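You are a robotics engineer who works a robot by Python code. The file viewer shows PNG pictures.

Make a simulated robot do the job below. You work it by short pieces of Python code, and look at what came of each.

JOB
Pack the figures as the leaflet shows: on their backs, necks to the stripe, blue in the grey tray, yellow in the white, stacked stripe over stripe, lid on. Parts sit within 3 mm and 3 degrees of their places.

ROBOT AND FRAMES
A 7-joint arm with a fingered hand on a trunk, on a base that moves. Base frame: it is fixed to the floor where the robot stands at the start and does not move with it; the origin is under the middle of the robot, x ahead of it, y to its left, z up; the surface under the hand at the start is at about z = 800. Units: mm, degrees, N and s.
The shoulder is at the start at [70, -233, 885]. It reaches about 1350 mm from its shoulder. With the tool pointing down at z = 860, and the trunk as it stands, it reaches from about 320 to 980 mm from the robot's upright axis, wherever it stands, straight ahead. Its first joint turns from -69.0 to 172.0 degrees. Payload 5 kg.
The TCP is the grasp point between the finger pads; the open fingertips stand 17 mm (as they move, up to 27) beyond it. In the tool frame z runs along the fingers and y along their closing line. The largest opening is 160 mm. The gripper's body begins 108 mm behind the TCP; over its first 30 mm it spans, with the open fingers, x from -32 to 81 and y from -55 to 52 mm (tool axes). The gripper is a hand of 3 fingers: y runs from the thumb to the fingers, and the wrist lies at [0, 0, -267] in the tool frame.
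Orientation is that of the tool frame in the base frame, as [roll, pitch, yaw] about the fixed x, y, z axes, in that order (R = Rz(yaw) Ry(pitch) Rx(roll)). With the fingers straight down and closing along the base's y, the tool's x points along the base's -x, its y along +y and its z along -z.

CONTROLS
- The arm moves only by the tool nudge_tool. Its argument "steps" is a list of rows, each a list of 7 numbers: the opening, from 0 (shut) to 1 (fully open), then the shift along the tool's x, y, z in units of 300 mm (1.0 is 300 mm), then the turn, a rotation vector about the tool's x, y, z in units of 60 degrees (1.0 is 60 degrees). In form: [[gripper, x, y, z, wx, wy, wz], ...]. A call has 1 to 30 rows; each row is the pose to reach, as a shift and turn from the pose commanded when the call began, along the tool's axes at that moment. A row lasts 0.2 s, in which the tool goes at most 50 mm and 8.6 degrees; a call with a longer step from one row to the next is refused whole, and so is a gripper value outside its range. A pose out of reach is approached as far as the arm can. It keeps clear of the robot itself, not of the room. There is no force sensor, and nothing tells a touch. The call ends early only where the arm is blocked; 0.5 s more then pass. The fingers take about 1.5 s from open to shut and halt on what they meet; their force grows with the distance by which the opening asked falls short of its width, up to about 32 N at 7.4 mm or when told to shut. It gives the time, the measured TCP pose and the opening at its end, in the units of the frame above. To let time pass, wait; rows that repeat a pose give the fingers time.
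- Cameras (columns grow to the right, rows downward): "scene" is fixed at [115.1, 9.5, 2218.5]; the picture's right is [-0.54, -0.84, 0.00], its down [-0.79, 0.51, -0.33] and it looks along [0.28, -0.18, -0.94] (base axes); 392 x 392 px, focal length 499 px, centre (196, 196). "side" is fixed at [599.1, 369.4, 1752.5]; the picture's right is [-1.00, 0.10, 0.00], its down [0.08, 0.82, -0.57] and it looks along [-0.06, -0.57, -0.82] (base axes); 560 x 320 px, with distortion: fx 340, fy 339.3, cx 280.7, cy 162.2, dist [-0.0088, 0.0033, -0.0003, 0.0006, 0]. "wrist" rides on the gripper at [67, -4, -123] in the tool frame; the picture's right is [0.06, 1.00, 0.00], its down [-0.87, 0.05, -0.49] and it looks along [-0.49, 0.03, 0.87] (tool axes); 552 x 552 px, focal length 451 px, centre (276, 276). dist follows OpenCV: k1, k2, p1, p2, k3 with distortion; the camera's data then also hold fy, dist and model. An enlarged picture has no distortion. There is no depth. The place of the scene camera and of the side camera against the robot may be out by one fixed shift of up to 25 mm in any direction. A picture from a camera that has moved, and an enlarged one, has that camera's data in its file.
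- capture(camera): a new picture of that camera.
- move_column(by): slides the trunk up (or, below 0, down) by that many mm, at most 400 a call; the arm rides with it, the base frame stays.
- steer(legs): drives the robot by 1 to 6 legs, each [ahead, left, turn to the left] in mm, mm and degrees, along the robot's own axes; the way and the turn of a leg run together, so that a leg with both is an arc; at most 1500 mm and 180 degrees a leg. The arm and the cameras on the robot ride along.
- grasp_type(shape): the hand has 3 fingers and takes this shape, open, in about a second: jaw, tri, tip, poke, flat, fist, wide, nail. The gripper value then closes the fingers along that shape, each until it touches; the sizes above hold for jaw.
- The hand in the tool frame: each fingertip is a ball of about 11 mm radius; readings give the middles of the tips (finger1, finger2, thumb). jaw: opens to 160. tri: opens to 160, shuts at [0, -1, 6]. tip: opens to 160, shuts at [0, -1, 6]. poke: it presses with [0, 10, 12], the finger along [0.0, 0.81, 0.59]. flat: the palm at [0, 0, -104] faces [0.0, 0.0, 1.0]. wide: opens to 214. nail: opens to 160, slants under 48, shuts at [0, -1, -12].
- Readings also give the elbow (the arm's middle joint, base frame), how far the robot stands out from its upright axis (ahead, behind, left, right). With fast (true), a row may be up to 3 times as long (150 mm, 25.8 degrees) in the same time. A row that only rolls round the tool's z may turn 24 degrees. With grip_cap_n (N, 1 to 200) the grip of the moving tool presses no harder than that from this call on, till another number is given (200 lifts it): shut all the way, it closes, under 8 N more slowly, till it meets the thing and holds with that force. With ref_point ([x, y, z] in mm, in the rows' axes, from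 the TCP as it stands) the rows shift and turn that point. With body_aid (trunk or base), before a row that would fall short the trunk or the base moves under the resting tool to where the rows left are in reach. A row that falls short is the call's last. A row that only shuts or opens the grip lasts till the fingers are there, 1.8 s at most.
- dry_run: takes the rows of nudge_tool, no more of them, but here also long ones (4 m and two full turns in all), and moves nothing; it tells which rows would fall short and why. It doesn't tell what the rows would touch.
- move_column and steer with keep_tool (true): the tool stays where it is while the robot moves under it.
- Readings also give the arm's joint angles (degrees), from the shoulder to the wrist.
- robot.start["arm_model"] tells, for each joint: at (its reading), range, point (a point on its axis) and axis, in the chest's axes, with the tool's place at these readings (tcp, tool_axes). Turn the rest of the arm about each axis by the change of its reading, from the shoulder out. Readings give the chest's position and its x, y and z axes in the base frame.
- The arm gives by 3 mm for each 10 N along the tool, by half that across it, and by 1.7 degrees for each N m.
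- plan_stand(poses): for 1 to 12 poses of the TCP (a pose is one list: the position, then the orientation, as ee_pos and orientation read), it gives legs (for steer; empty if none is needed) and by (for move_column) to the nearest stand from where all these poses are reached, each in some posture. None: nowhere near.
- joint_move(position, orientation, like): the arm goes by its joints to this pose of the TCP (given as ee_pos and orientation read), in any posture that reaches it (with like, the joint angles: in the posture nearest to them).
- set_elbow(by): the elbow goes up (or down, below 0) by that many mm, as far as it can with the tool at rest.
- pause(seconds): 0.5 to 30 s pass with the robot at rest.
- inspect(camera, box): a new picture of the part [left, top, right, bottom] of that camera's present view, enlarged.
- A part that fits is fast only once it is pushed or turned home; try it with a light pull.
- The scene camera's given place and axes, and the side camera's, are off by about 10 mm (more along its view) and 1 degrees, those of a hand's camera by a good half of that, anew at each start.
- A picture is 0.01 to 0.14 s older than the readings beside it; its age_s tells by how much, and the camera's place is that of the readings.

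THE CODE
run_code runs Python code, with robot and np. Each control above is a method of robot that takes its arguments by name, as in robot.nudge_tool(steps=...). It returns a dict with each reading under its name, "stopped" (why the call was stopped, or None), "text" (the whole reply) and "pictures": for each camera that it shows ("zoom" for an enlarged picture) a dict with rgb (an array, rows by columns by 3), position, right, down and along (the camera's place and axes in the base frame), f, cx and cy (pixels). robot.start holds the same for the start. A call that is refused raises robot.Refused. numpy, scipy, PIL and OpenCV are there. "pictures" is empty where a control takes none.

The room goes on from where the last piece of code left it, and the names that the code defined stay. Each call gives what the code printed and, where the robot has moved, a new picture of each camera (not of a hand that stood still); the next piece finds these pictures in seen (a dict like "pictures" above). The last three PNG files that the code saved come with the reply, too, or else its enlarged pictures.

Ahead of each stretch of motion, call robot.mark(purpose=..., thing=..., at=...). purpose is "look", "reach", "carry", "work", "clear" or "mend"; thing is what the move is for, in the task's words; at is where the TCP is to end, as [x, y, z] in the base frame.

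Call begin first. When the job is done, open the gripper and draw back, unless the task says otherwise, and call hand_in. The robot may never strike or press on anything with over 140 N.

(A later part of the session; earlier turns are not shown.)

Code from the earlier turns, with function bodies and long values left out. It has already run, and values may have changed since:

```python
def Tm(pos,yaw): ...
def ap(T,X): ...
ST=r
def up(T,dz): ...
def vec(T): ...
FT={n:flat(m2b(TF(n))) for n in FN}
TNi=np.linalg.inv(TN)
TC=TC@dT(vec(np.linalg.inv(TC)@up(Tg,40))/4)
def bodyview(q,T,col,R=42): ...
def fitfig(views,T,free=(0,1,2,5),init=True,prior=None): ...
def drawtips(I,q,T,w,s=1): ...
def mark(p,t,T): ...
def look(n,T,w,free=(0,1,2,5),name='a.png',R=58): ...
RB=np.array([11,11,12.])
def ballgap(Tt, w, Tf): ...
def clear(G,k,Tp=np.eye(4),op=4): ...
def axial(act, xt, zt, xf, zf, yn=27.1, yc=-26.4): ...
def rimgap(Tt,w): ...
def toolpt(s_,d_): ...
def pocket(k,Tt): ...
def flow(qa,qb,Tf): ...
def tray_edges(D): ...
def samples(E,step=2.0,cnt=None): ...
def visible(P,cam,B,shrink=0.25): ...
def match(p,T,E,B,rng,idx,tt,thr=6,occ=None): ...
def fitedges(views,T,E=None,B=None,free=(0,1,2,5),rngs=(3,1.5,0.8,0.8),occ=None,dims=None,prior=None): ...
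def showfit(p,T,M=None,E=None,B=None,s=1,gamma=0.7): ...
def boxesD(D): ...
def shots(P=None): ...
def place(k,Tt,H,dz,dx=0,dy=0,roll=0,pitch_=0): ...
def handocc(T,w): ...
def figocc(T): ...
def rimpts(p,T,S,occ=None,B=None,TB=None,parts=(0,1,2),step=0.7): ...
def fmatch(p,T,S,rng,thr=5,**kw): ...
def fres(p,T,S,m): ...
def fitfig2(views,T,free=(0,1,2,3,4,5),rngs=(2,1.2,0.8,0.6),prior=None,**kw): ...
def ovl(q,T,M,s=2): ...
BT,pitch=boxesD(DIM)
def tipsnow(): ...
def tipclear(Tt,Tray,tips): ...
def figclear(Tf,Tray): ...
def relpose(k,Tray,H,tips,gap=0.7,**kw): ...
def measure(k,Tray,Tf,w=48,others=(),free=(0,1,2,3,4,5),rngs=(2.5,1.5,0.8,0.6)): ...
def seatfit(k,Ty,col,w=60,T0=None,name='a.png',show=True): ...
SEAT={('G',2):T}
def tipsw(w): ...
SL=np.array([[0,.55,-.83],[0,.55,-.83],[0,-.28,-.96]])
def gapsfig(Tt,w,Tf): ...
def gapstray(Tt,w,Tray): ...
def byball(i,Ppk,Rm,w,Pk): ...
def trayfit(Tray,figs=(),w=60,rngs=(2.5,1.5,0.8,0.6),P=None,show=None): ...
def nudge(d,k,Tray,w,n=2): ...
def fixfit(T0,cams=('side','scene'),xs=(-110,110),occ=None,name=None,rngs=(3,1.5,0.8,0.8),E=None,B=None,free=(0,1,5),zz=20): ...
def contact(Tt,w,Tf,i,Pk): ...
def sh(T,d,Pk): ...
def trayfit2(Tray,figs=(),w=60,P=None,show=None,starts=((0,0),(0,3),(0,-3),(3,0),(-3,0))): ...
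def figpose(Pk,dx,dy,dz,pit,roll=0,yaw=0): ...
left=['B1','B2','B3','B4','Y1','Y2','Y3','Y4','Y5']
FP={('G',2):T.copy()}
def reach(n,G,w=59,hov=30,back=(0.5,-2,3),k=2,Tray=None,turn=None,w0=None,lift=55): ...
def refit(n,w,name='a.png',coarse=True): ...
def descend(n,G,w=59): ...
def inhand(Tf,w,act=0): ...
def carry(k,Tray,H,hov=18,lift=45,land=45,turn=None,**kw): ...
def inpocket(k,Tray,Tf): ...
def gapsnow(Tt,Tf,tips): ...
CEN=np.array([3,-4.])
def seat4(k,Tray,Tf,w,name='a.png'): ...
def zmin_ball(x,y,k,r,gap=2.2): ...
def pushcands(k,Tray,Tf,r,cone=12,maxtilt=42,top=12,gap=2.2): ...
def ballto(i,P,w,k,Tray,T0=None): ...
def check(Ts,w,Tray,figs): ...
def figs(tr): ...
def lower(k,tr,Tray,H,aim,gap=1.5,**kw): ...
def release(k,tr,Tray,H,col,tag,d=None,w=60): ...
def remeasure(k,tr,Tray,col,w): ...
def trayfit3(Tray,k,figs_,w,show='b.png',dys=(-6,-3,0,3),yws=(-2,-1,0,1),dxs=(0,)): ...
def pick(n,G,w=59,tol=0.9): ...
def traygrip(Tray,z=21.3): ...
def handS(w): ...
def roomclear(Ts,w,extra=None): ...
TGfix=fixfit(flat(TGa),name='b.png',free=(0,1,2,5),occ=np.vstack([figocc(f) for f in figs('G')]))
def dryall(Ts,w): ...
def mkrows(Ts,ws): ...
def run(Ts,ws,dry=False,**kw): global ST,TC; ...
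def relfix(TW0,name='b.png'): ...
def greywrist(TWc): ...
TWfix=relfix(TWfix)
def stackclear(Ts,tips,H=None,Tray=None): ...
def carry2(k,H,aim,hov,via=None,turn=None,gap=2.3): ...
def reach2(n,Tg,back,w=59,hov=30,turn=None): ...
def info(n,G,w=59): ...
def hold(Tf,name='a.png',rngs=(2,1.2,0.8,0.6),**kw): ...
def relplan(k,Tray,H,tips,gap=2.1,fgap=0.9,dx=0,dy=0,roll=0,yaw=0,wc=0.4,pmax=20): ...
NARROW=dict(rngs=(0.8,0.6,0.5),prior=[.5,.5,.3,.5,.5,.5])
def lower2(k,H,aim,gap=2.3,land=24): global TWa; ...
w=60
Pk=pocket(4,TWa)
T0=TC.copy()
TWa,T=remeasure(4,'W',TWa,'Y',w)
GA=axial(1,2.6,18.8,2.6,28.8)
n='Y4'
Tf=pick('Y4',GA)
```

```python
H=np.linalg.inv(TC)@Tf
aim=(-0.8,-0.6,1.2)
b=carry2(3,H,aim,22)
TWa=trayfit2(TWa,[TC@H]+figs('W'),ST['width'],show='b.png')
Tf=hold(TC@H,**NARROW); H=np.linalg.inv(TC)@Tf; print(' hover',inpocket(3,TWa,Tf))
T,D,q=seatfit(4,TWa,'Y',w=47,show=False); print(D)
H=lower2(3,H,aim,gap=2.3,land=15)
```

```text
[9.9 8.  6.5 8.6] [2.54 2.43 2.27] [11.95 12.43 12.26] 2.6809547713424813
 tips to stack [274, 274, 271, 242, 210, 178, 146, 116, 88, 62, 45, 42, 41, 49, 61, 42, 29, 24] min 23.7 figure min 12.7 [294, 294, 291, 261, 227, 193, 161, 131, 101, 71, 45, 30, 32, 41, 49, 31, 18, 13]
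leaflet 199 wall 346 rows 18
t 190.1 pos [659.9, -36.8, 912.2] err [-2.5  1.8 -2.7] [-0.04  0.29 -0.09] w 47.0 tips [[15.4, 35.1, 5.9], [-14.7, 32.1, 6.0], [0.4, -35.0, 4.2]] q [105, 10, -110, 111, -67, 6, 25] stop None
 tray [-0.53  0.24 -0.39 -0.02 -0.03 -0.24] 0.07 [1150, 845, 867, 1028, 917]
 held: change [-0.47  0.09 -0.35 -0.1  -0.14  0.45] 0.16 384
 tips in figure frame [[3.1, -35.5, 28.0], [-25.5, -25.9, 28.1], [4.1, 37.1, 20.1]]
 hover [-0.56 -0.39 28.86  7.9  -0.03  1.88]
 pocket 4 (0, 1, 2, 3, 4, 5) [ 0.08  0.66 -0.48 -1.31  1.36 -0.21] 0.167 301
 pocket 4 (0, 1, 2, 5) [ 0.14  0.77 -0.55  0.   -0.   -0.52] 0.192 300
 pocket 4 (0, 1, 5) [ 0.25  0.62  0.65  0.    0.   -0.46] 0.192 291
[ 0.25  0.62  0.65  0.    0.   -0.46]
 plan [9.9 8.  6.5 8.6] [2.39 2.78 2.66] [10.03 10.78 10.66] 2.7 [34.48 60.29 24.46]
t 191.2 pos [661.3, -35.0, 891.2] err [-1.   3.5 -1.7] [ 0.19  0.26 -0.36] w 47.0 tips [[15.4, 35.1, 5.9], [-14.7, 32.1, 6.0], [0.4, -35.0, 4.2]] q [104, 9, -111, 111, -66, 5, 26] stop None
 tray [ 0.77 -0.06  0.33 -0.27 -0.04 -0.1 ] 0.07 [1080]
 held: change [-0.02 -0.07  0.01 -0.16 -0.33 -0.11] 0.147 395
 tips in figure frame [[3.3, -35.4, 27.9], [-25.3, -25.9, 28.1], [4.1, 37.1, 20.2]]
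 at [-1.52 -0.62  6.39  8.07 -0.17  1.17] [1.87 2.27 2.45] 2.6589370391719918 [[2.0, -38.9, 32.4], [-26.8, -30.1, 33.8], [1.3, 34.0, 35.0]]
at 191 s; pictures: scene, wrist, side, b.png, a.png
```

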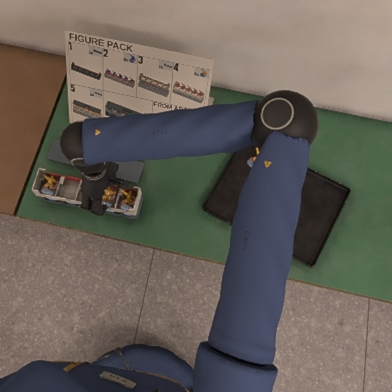

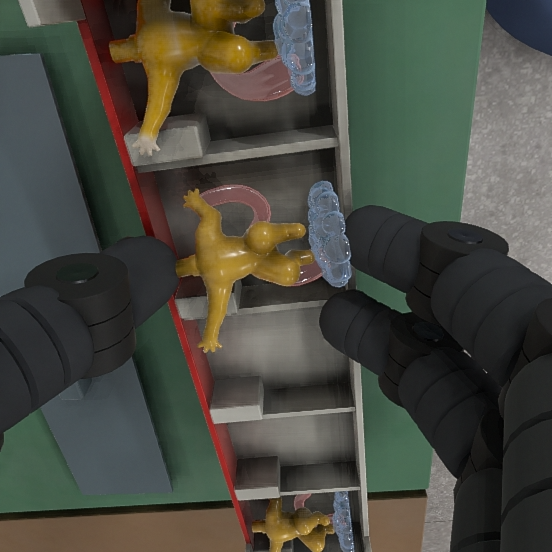

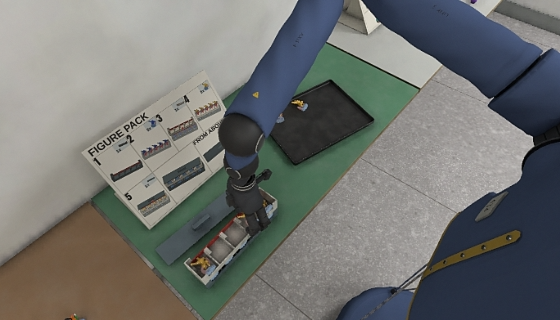

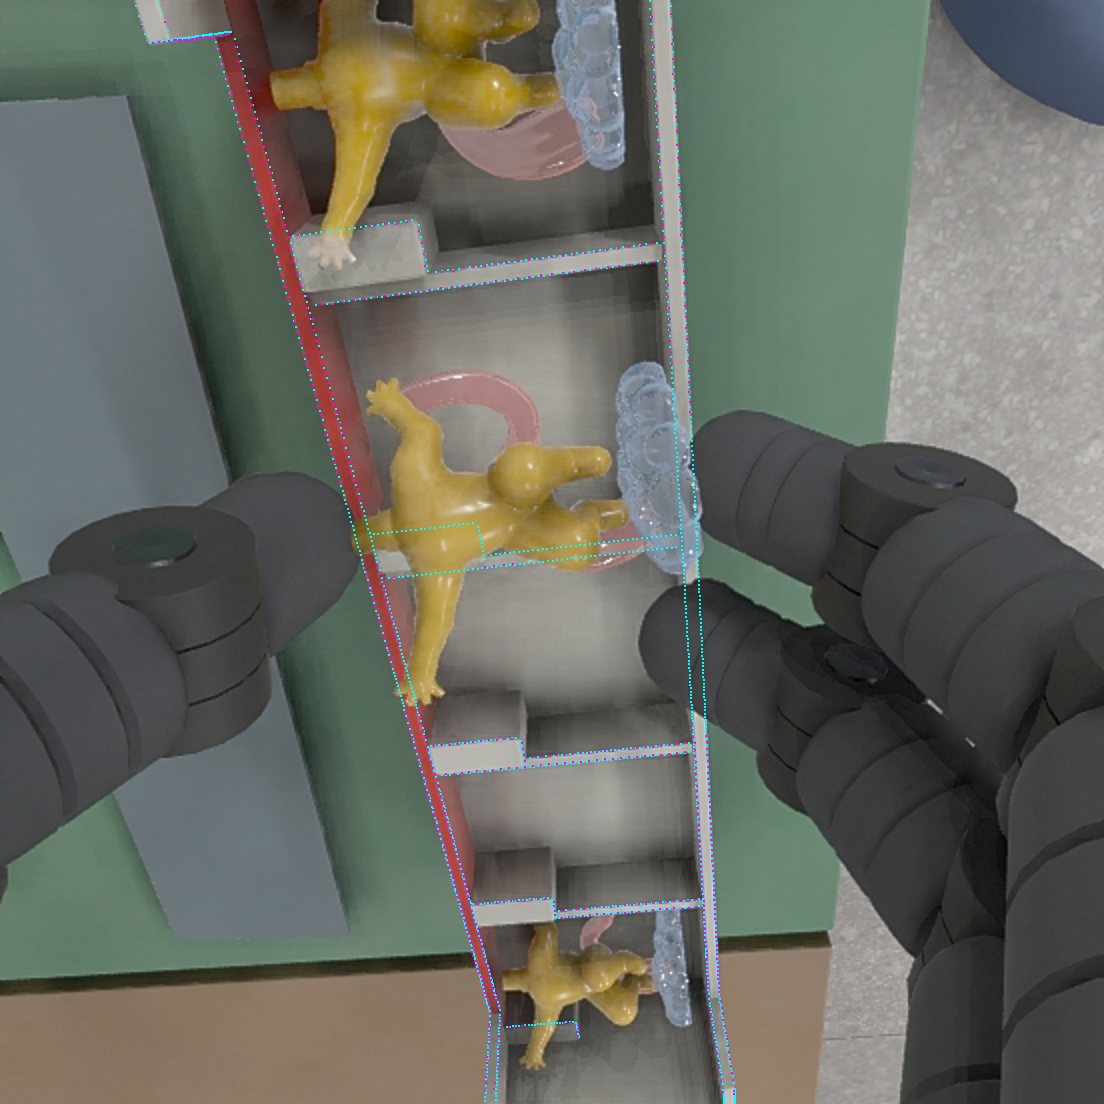

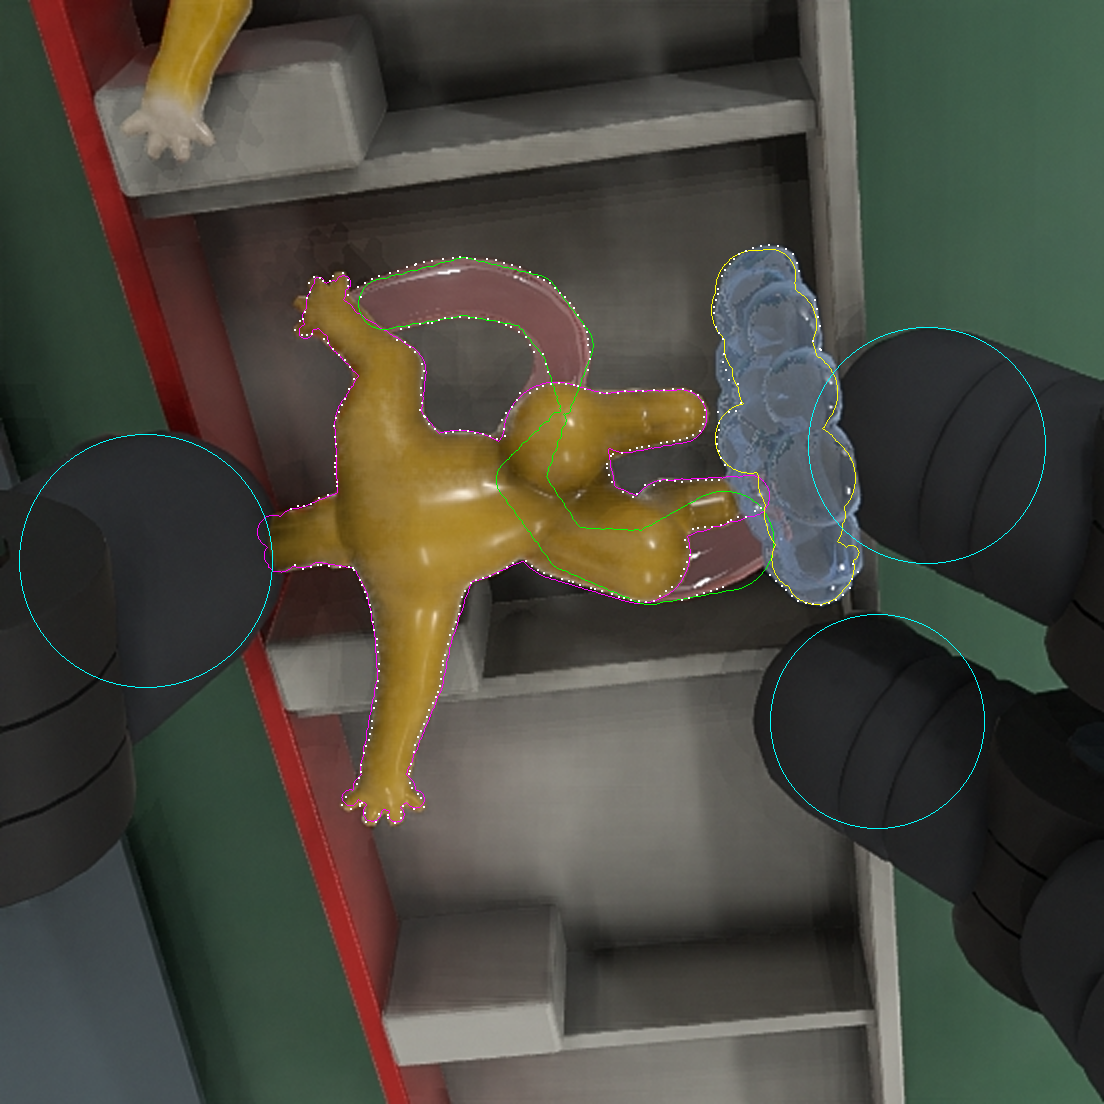

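```python
TWa,T=release(3,'W',TWa,H,'Y','A')
```

```text
release at [-1.52 -0.62  6.39  8.07 -0.17  1.17] [1.87 2.27 2.45]
t 192.5 pos [661.2, -35.1, 891.2] err [-1.1  3.4 -1.7] [ 0.09  0.26 -0.36] w 59.2 tips [[14.7, 39.5, 5.7], [-15.0, 40.1, 5.5], [-0.1, -41.7, 5.0]] q [104, 9, -111, 111, -66, 5, 26] stop None
 tray [-0.11  0.51 -0.77  0.11 -0.01  0.01] 0.07 [1184]
 pocket 3 (0, 1, 2, 3, 4, 5) [ 0.16  2.05 -0.44 -0.89 -0.85  2.64] 0.177 439
 pocket 3 (0, 1, 2, 5) [ 0.07  2.03 -0.66 -0.    0.    2.23] 0.179 435
 pocket 3 (0, 1, 5) [ 0.69  1.87  0.65 -0.   -0.    2.32] 0.209 433
 base landed [ 0.86  1.93 -0.62 -0.    0.    2.23] centre [ 0.1   2.01 -0.62 -0.    0.    2.23]
at 193 s; pictures: scene, wrist, side, a.png
```

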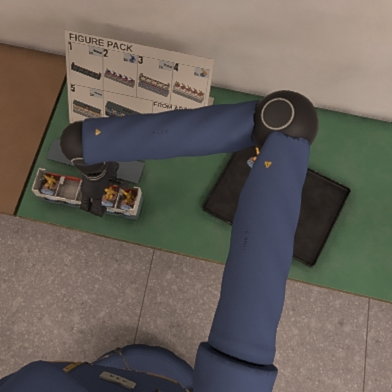

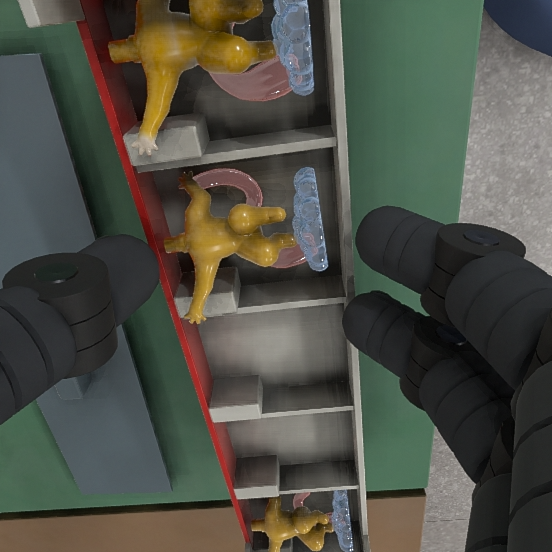

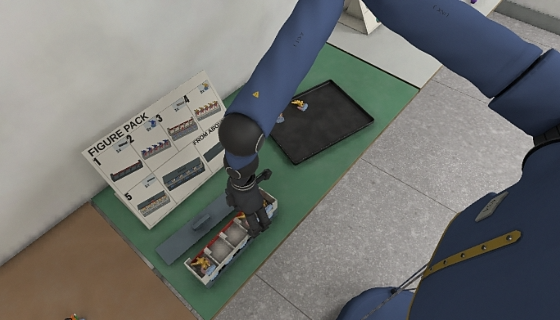

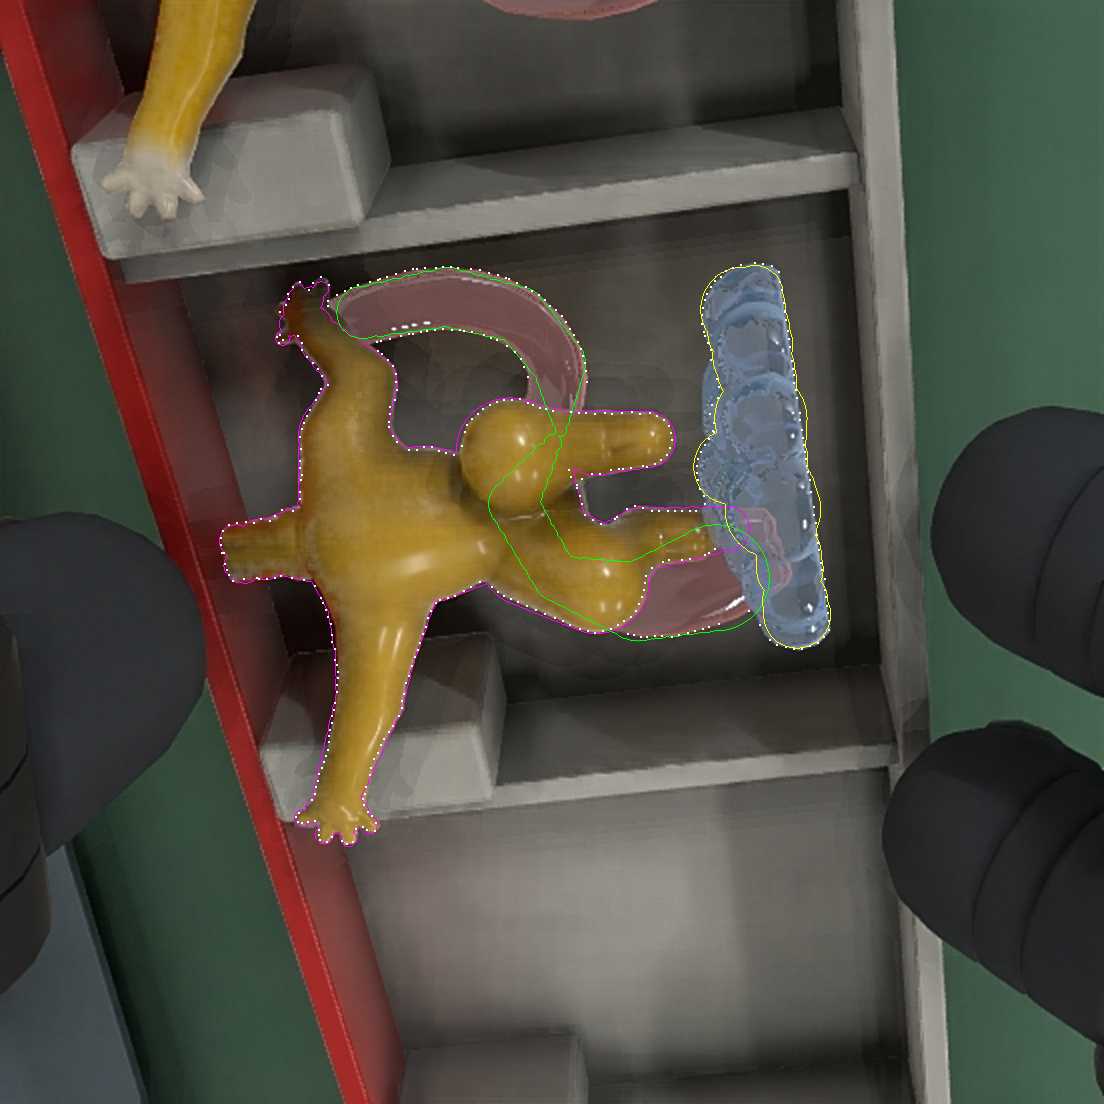

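```python
def chestpush(k,dy,dx,x0=5.0,z=34.9):
    global TWa,T
    w=60; Pk=pocket(k,TWa); Tf=FP[('W',k)]; Tf=Pk@Tm([0,0,-(np.linalg.inv(Pk)@Tf@TNi)[2,3]],0)@np.linalg.inv(Pk)@Tf
    for y in np.arange(40,10,-0.1):
        g,p,n=contact(ballto(2,(x0,y,z),w,k,TWa),w,Tf,2,Pk)
        if g<0: break
    print('contact at',round(y,1),p.round(1),n.round(2))
    P0=ap(np.linalg.inv(Pk)@TC,tipsw(w))[2]
    pts=((P0[0]*0.4+x0*0.6,P0[1]-3.5,35.6),(x0,y+3,35.2),(x0,y-0.3,z),(x0+dx,y-0.6+dy,z-0.2))
    Ts=[ballto(2,p,w,k,TWa) for p in pts]; check(Ts,w,TWa,figs('W'))
    assert min(gapstray(t,w,TWa).min() for t in Ts)>2.2
    mark('work','yellow figure (centre it in its pocket)',Ts[-1]); run(Ts,w)
    TWa,T=remeasure(k,'W',TWa,'Y',w)
chestpush(3,-1.9,0.7,x0=4.6)
```

```text
contact at 27.3 [ 3.3 19.3 26.1] [-0.11 -0.67 -0.74]
[[60.0, -47.0, 33.0], [31.0, -42.0, 34.0], [62.0, 36.0, 36.0]] tray [7.4 4.9 3.3] figs [12.2 15.   4.3]
[[61.0, -53.0, 33.0], [32.0, -48.0, 34.0], [63.0, 30.0, 35.0]] tray [11.9  8.2  2.7] figs [18.  18.8  2. ]
[[61.0, -57.0, 32.0], [32.0, -51.0, 34.0], [63.0, 27.0, 35.0]] tray [14.6 10.5  2.9] figs [21.2 21.3  0.2]
[[62.0, -59.0, 32.0], [33.0, -53.0, 34.0], [63.0, 25.0, 35.0]] tray [16.5 12.1  3.5] figs [23.4 22.8 -1.2]
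t 193.7 pos [648.7, -27.5, 889.6] err [-1.2  2.2 -2.3] [ 0.19  0.26 -0.36] w 59.8 tips [[14.7, 39.5, 5.7], [-15.0, 40.1, 5.5], [-0.1, -41.7, 5.0]] q [104, 9, -111, 113, -66, 4, 27] stop None
 tray [ 0.76 -1.42  0.4  -0.7  -0.09 -0.28] 0.07 [1441]
 pocket 3 (0, 1, 2, 3, 4, 5) [-0.01  1.61 -0.67 -0.6  -0.43  2.24] 0.182 395
 pocket 3 (0, 1, 2, 5) [ 0.08  1.53 -0.51 -0.   -0.    2.03] 0.198 391
 pocket 3 (0, 1, 5) [ 0.64  1.35  0.65 -0.   -0.    2.21] 0.208 391
 centre [ 0.09  1.54 -0.45 -0.   -0.    2.06] gaps [21.51 21.3  -0.47] [14.79 10.53  2.85]
at 194 s; pictures: scene, wrist, side, a.png
```

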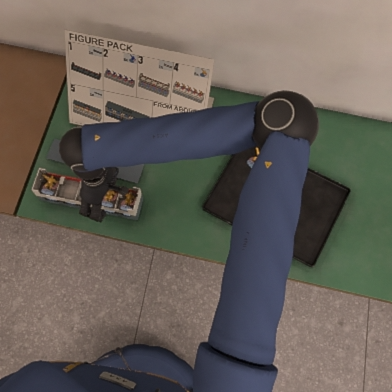

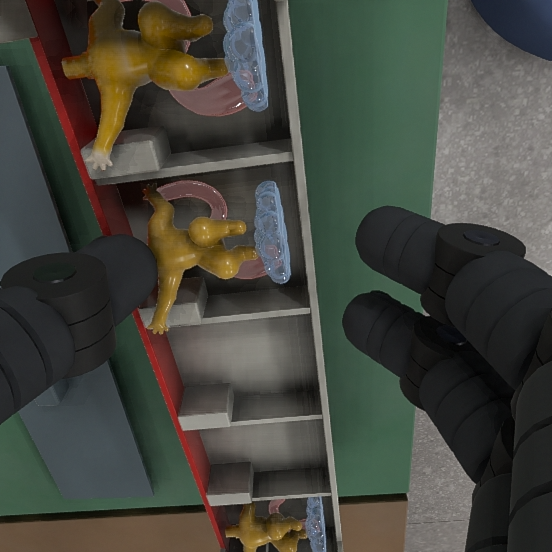

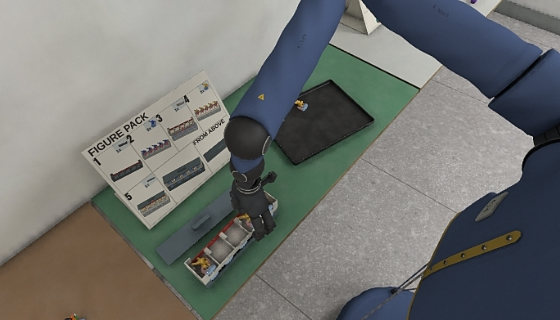

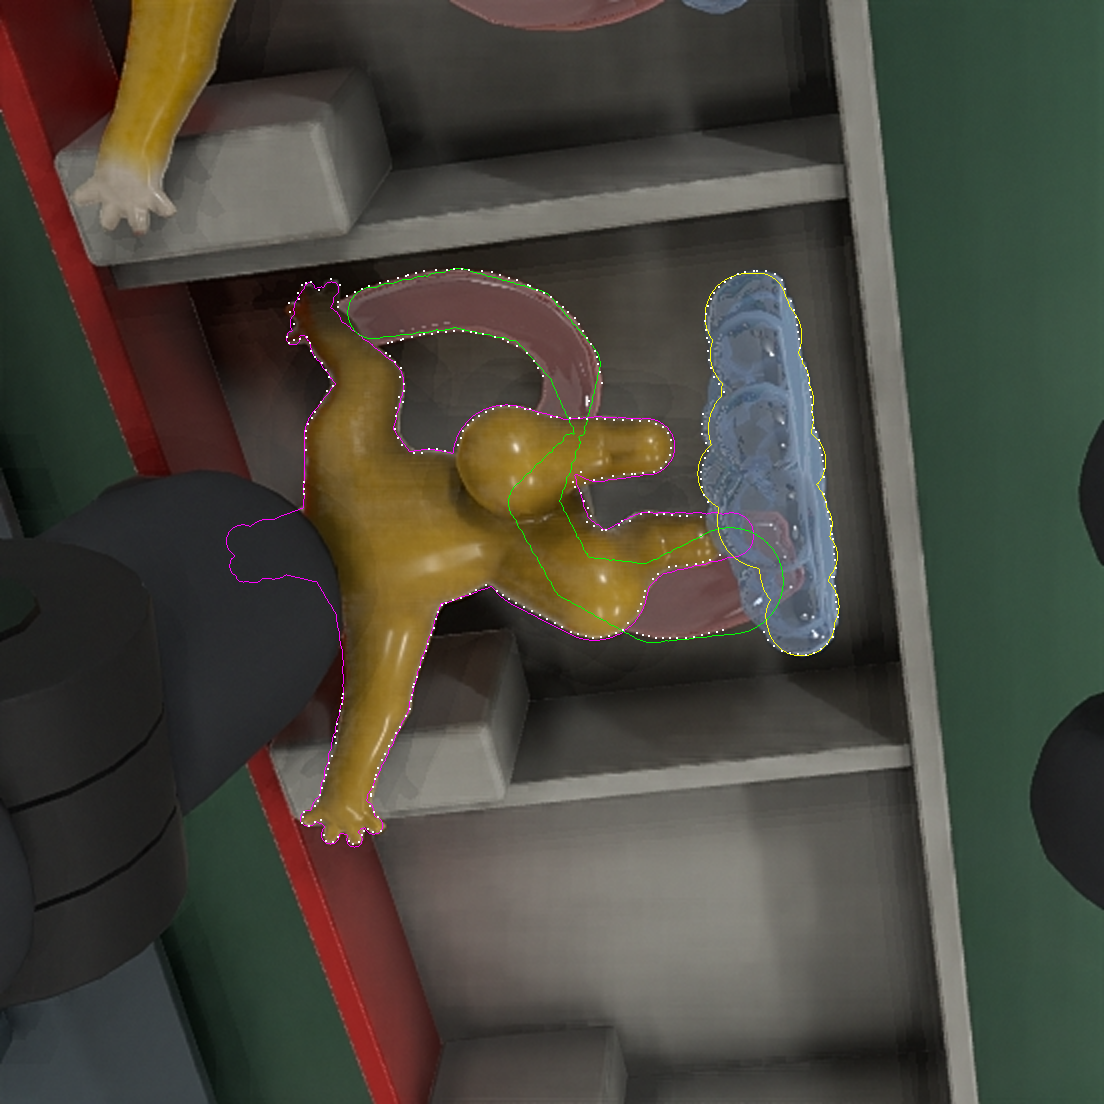

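```python
def stackcheck(name='b.png',w=60):
    global TWfix,TGfix
    hS=handS(w); hocc=np.vstack([np.c_[ap(TC,hS[:,:3]),hS[:,3]]]+[figocc(f) for f in figs('W')])
    Tn=fixfit(TWfix,name=name,free=(0,1,2,3,4,5),occ=hocc,xs=(-115,115),zz=0,rngs=(2.2,1.3,0.8,0.8))
    B2=np.vstack([BT,BT+np.array([-.5,-.5,-.5,-.5,46,46])])
    Tg=fixfit(TGfix,free=(0,1,5),occ=hocc,xs=(-115,115),zz=20,rngs=(2.2,1.3,0.8,0.8),B=B2)
    print(' white on old grey',vec(np.linalg.inv(TGfix)@Tn),'grey moved',vec(np.linalg.inv(TGfix)@Tg),'white on grey',vec(np.linalg.inv(Tg)@Tn)); return Tn,Tg
Tn,Tg_=stackcheck()
```

```text
fixed [ 0.14 -0.75  0.04  0.03 -0.04 -0.28] 0.09 [578, 276, 509, 340]
 fixed [-0.18 -0.45 -0.18] 0.14 [325, 70, 222, 248]
 white on old grey [-0.42 -1.33 46.07  0.38  0.03 -0.11] grey moved [-0.18 -0.45  0.    0.    0.   -0.18] white on grey [-0.24 -0.88 46.07  0.38  0.03  0.07]
at 194 s; pictures: b.png
```

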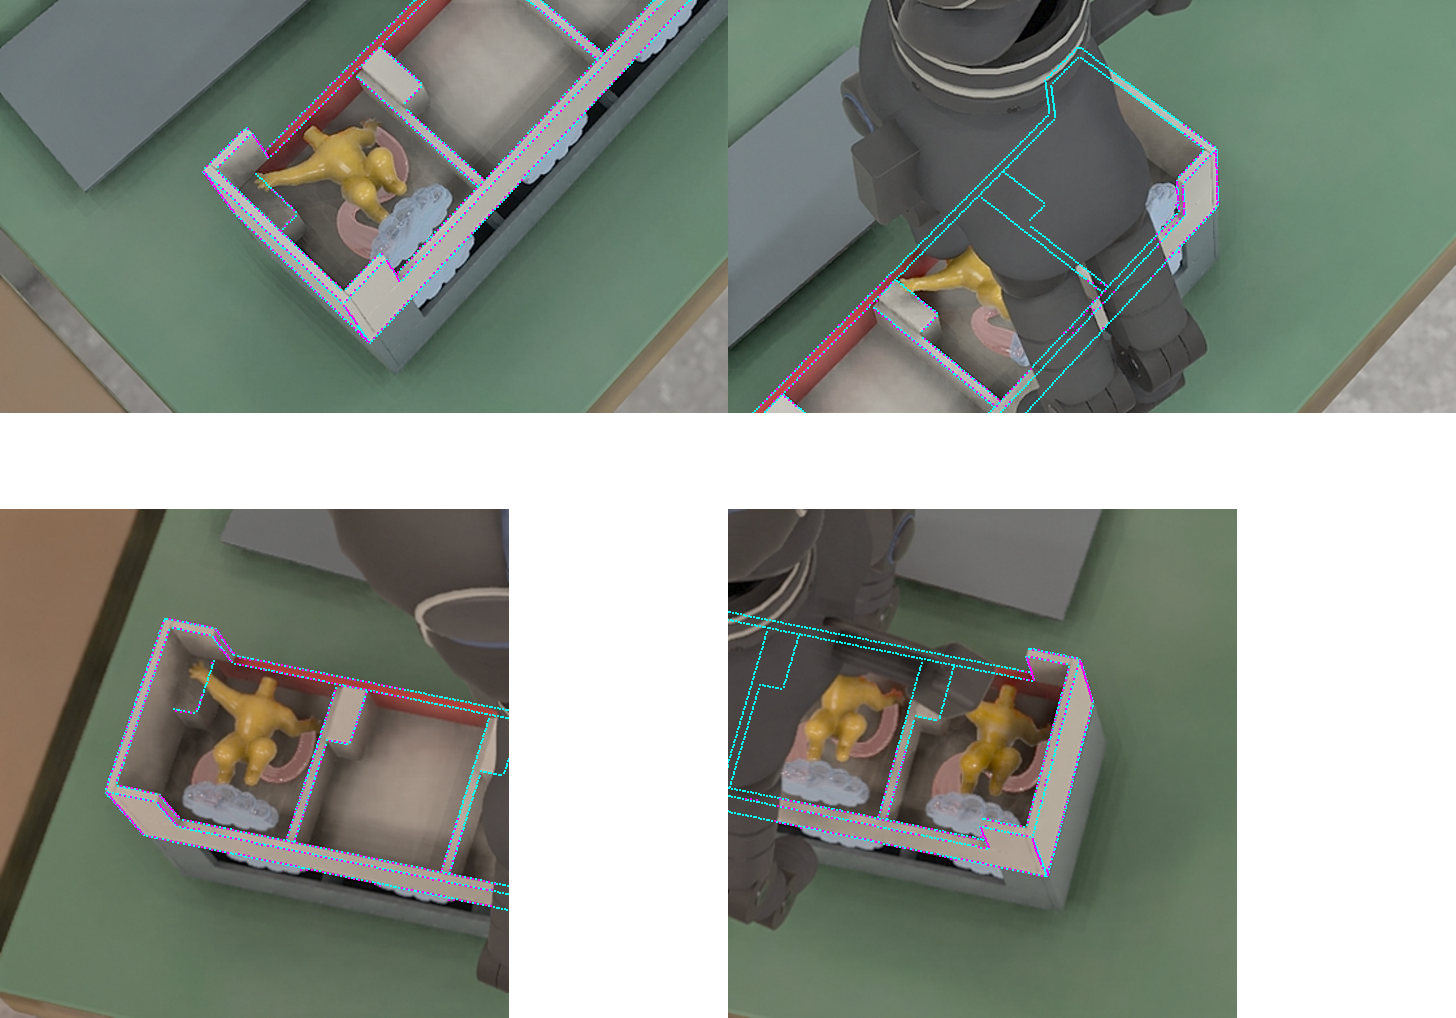

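```python
import inspect as _i
names=[k for k,v in globals().items() if callable(v) and getattr(v,'__module__',None) in (None,'__main__','builtins') or type(v).__name__=='function']
from PIL import Image
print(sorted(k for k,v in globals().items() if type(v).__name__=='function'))
for c in ('scene','side','wrist'):
    p=robot.capture(camera=c)['pictures'][c]
    im=Image.fromarray(p['rgb']); im=im.resize((im.width*2,im.height*2),Image.LANCZOS); im.save(f'{c}_now.png')
```

```text
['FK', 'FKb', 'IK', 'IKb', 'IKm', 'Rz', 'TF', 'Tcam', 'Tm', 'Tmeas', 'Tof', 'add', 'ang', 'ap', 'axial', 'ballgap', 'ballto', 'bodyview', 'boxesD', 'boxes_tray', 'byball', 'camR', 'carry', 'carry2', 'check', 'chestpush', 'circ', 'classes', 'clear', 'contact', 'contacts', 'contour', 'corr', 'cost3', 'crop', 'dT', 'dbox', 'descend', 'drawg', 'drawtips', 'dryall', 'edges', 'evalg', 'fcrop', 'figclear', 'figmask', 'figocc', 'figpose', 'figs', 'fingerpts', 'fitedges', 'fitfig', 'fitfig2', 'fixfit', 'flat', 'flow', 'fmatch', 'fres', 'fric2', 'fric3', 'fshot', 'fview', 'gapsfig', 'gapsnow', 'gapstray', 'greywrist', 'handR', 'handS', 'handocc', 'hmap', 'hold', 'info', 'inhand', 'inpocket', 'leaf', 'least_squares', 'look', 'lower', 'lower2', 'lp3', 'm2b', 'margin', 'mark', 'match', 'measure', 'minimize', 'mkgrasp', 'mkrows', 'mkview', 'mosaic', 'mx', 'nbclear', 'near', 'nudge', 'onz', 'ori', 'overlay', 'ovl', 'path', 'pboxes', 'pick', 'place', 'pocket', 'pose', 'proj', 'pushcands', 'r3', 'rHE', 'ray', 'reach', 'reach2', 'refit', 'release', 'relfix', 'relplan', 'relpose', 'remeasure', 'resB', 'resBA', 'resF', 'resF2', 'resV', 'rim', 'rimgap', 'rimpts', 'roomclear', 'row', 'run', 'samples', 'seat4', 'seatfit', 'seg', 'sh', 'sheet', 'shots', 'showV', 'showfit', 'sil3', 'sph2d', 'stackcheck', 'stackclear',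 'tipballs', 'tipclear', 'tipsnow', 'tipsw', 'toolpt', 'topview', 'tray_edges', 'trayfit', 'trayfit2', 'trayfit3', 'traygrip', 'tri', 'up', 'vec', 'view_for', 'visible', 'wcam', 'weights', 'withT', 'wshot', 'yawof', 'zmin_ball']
at 194 s; pictures: scene_now.png, side_now.png, wrist_now.png
```

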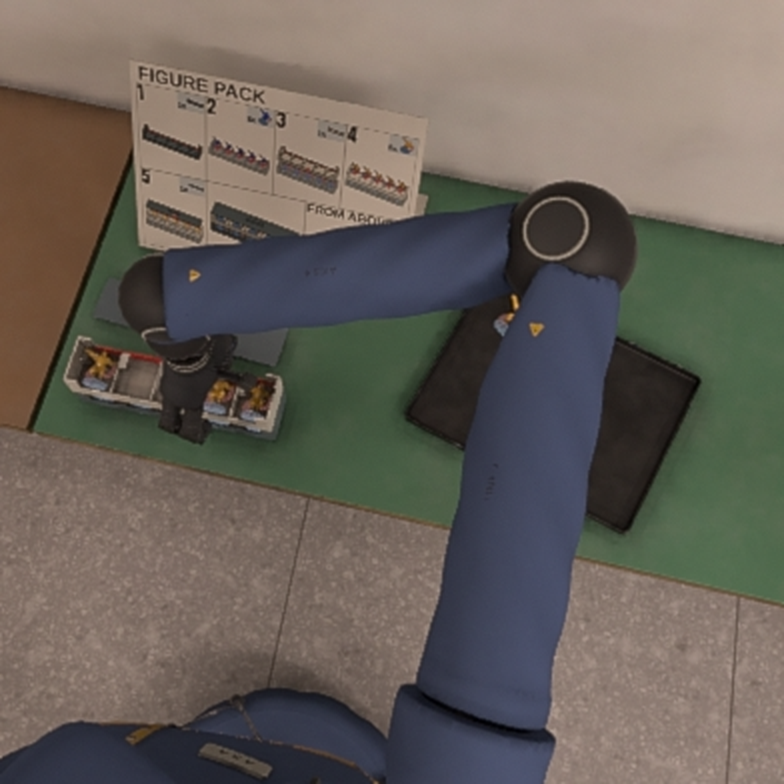

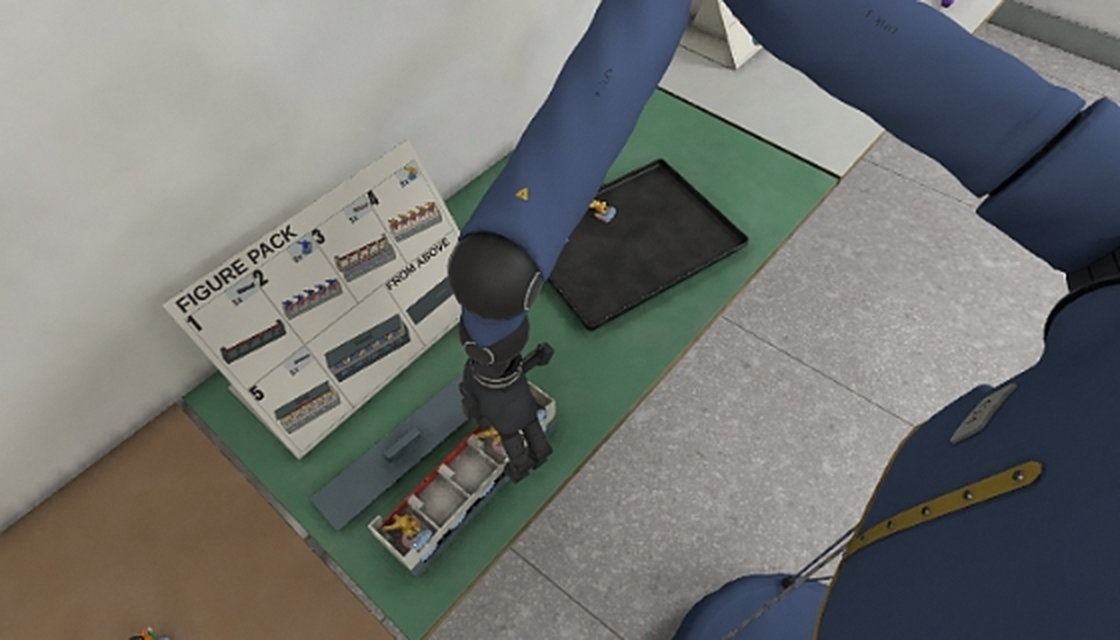

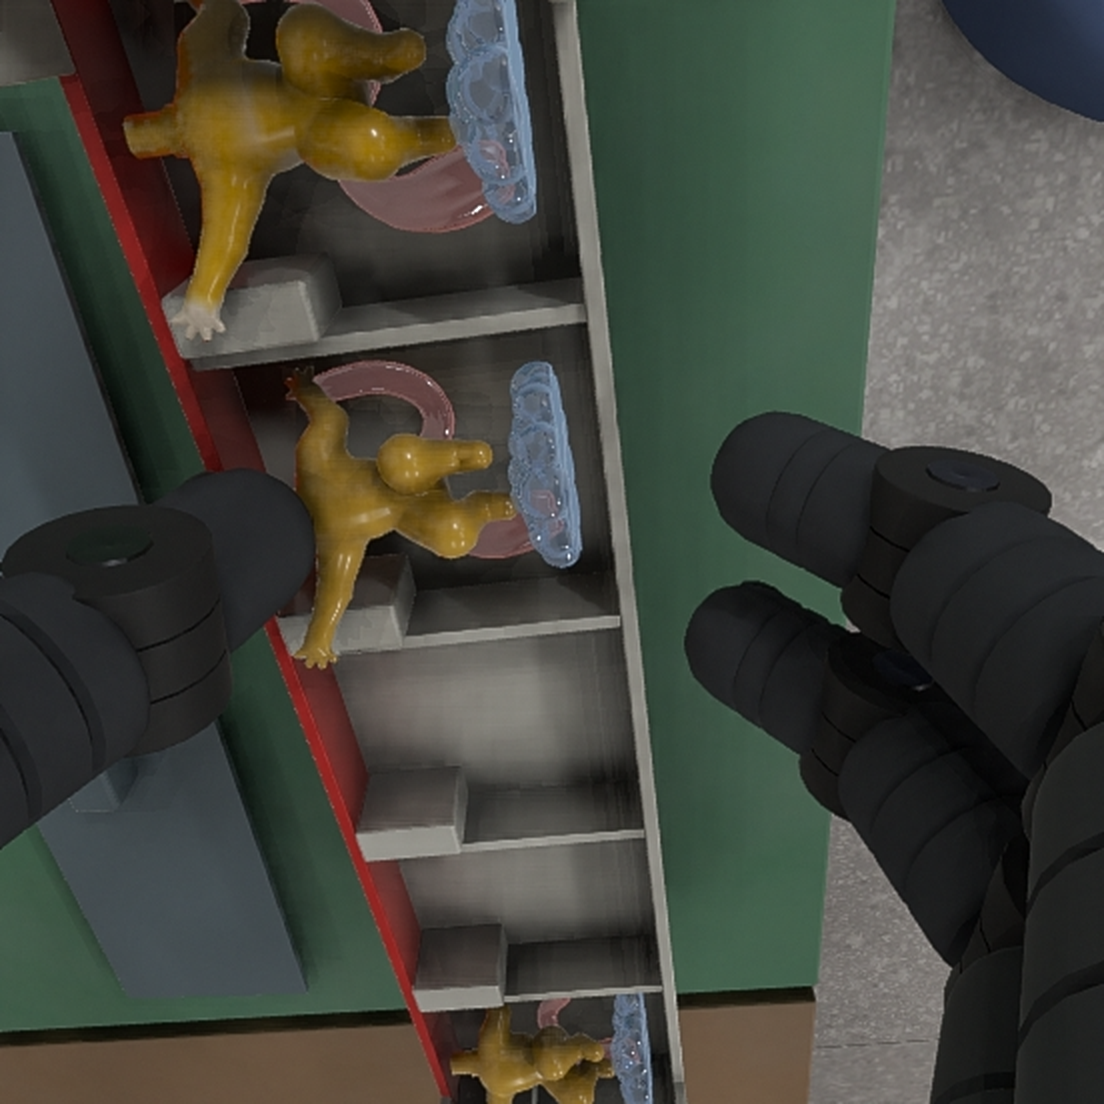

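```python
TGfix=Tg_.copy(); TWfix=Tn.copy()
left=[n for n in left if n!='Y4']; print(left)
T=FP[('W',3)]; print(SEAT[('W',3)], inpocket(3,TWa,T), CEN, RB, SL)
oc=pushcands(3,TWa,T,r=12,gap=2.4,top=14,maxtilt=35)
print(ap(np.linalg.inv(pocket(3,TWa))@TC,tipsw(60)).round(1))
print(BT)
```

```text
['Y1', 'Y2']
[ 0.09  1.54 -0.45 -0.   -0.    2.06] [ 0.8   1.47 -0.45 -0.   -0.    2.06] [ 3. -4.] [11. 11. 12.] [[ 0.    0.55 -0.83]
 [ 0.    0.55 -0.83]
 [ 0.   -0.28 -0.96]]
error now [0.09 1.54 2.06]
0.87 ball [18.  13.  31.4] u [-0.29 -1.58] left [-0.42  0.32 -0.07] n [-0.44 -0.78 -0.43] da 4 p [12.7  3.6 26.2]
0.92 ball [19.  13.  30.8] u [-0.42 -1.64] left [-0.55  0.26  0.01] n [-0.5  -0.77 -0.39] da 4 p [13.   3.7 26.1]
1.02 ball [19.  12.  32.2] u [-0.32 -1.55] left [-0.44  0.36 -0.07] n [-0.5  -0.72 -0.48] da 8 p [13.   3.4 26.4]
1.06 ball [20.  12.  31.7] u [-0.43 -1.6 ] left [-0.56  0.31 -0.01] n [-0.55 -0.71 -0.44] da 8 p [13.4  3.5 26.4]
1.18 ball [20.  11.  33.1] u [-0.34 -1.52] left [-0.46  0.4  -0.08] n [-0.55 -0.65 -0.53] da 12 p [13.4  3.2 26.8]
1.24 ball [20.  10.  33.1] u [-0.5  -1.58] left [-0.59  0.32  0.  ] n [-0.57 -0.61 -0.55] da 12 p [13.1  2.7 26.6]
1.31 ball [21.  10.  32.7] u [-0.61 -1.61] left [-0.7   0.3   0.08] n [-0.62 -0.6  -0.51] da 12 p [13.5  2.9 26.6]
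1.59 ball [-31.   31.   35.9] u [1.84 0.06] left [1.1  0.78 0.23] n [ 0.7  -0.61 -0.38] da 0 p [-22.6  23.7  31.3]
1.61 ball [-31.   30.   35.9] u [1.64 0.45] left [0.82 1.1  0.05] n [ 0.73 -0.56 -0.4 ] da 0 p [-22.2  23.3  31.1]
1.62 ball [ 21. -11.  32.] u [-0.76 -0.58] left [-0.05  1.35 -0.1 ] n [-0.63 -0.64 -0.44] da 0 p [ 13.5 -18.7  26.7]
1.63 ball [-32.   30.   35.6] u [1.54 0.61] left [0.7  1.23 0.02] n [ 0.77 -0.53 -0.36] da 0 p [-22.8  23.6  31.3]
1.64 ball [ 20.  -11.   32.9] u [-0.75 -0.59] left [-0.04  1.33 -0.11] n [-0.57 -0.65 -0.5 ] da 0 p [ 13.1 -18.8  26.9]
1.66 ball [-31.   30.   37.3] u [1.65 0.46] left [0.82 1.1  0.05] n [ 0.69 -0.53 -0.49] da 0 p [-22.7  23.6  31.5]
1.67 ball [ 22.  -12.   32.5] u [-0.77 -0.56] left [-0.06  1.39 -0.08] n [-0.68 -0.57 -0.46] da 0 p [ 13.8 -18.8  26.9]
[[  3.4 -57.6  31. ]
 [-26.  -51.9  32.5]
 [  4.5  26.1  34.5]]
[[-146.65  146.65  -34.     34.      0.      3.  ]
 [-146.65 -143.65  -34.     34.      0.     46.5 ]
 [ 143.65  146.65  -34.     34.      0.     46.5 ]
 [-146.65  146.65  -34.    -31.      0.     20.5 ]
 [-146.65  146.65   31.     34.      0.     20.5 ]
 [-143.65 -127.75  -34.    -31.     20.5    46.5 ]
 [-143.65 -127.75   31.     34.     20.5    46.5 ]
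 [ 127.75  143.65  -34.    -31.     20.5    46.5 ]
 [ 127.75  143.65   31.     34.     20.5    46.5 ]
 [-143.65 -134.25    9.     31.      0.     21.3 ]
 [ -88.59  -85.59  -31.     31.      0.     18.6 ]
 [ -85.59  -76.19    9.     31.      0.     21.3 ]
 [ -30.53  -27.53  -31.     31.      0.     18.6 ]
 [ -27.53  -18.13    9.     31.      0.     21.3 ]
 [  27.53   30.53  -31.     31.      0.     18.6 ]
 [  30.53   39.93    9.     31.      0.     21.3 ]
 [  85.59   88.59  -31.     31.      0.     18.6 ]
 [  88.59   97.99    9.     31.      0.     21.3 ]]
at 194 s; pictures: none, as the robot has not moved
```

```python
Pk=pocket(3,TWa); T=FP[('W',3)]
Ws=[(5.5,28,35.5),(11,26,35.5),(17,21,34),(20,16.5,31.8),(19.5,14.3,31.2)]
Ts=[ballto(2,p,60,3,TWa) for p in Ws]
check(Ts,60,TWa,figs('W'))
for p in [(19.3,13.5,31.2),(19,13,31.2),(18.6,11.4,31.2)]:
    t=ballto(2,p,60,3,TWa); print(p,contact(t,60,T,2,Pk),gapstray(t,60,TWa))
```

```text
[[63.0, -56.0, 32.0], [33.0, -50.0, 33.0], [64.0, 28.0, 36.0]] tray [13.5  9.6  3.3] figs [19.7 19.5  1.6]
[[68.0, -58.0, 32.0], [39.0, -52.0, 33.0], [69.0, 26.0, 36.0]] tray [15.3 11.2  3.8] figs [22.  18.9  1.9]
[[74.0, -63.0, 30.0], [45.0, -57.0, 32.0], [75.0, 21.0, 34.0]] tray [19.4 14.7  4.8] figs [27.4 21.9  1.9]
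[[77.0, -67.0, 28.0], [48.0, -61.0, 30.0], [78.0, 17.0, 32.0]] tray [23.1 18.   2.9] figs [32.  25.6  1.5]
[[77.0, -69.0, 28.0], [47.0, -64.0, 29.0], [78.0, 14.0, 31.0]] tray [25.1 19.9  2.8] figs [34.1 27.7  0.7]
(19.3, 13.5, 31.2) (np.float64(0.6103456554514253), array([10.23, 14.3 , 23.38]), array([-0.76,  0.07, -0.65])) [25.88 20.7   2.97]
(19, 13, 31.2) (np.float64(0.20852817258030143), array([13.07,  3.81, 26.26]), array([-0.49, -0.77, -0.41])) [26.37 21.18  3.2 ]
(18.6, 11.4, 31.2) (np.float64(-1.1917112654366093), array([12.44,  2.62, 25.81]), array([-0.51, -0.73, -0.45])) [27.94 22.73  3.44]
at 194 s; pictures: none, as the robot has not moved
```

```python
Ws=[(5.5,28.3,36),(11.5,26.3,36),(17.5,21,34.3),(20.2,16,31.9),(19.8,12.8,31.3),(19.4,11.0,31.3)]
Ts=[ballto(2,p,60,3,TWa) for p in Ws]
check(Ts,60,TWa,figs('W')); print(contact(Ts[-1],60,T,2,Pk))
mark('work','yellow figure',Ts[-1]); run(Ts,60)
TWa,T=remeasure(3,'W',TWa,'Y',60)
```

```text
[[63.0, -55.0, 32.0], [33.0, -50.0, 34.0], [64.0, 28.0, 36.0]] tray [13.5  9.7  3.7] figs [19.4 19.4  2.2]
[[69.0, -57.0, 32.0], [39.0, -52.0, 34.0], [70.0, 26.0, 36.0]] tray [15.3 11.2  4.2] figs [21.8 18.6  2.6]
[[75.0, -63.0, 31.0], [45.0, -57.0, 32.0], [76.0, 21.0, 34.0]] tray [19.5 14.8  5. ] figs [27.5 21.9  2.5]
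[[77.0, -68.0, 28.0], [48.0, -62.0, 30.0], [78.0, 16.0, 32.0]] tray [23.6 18.5  2.8] figs [32.6 26.1  1.7]
[[77.0, -71.0, 28.0], [47.0, -65.0, 29.0], [78.0, 13.0, 31.0]] tray [26.6 21.4  2.7] figs [35.6 29.2  0.5]
[[76.0, -73.0, 28.0], [47.0, -67.0, 29.0], [77.0, 11.0, 31.0]] tray [28.4 23.1  3. ] figs [37.3 31.  -1. ]
(np.float64(-1.0037224169843881), array([12.7 ,  2.64, 25.9 ]), array([-0.56, -0.7 , -0.45]))
t 195.2 pos [627.5, -27.4, 886.9] err [-1.2  1.8 -1.9] [ 0.3   0.16 -0.26] w 60.4 tips [[14.7, 39.5, 5.7], [-15.0, 40.1, 5.5], [0.3, -42.5, 4.9]] q [104, 10, -111, 116, -66, 2, 29] stop None
 tray [-0.96 -0.94 -1.06  0.34  0.14 -0.01] 0.05 [1291]
 pocket 3 (0, 1, 2, 3, 4, 5) [ 0.58  1.08  0.51 -0.6  -0.58  1.97] 0.177 296
 pocket 3 (0, 1, 2, 5) [ 0.55  1.06  0.41 -0.    0.    1.74] 0.174 291
 pocket 3 (0, 1, 5) [ 0.72  1.    0.65 -0.    0.    1.85] 0.168 289
 centre [0.48 1.08 0.3  0.   0.   1.76] gaps [35.85 29.56  0.63] [27.59 22.5   3.17]
at 195 s; pictures: scene, wrist, side, a.png
```

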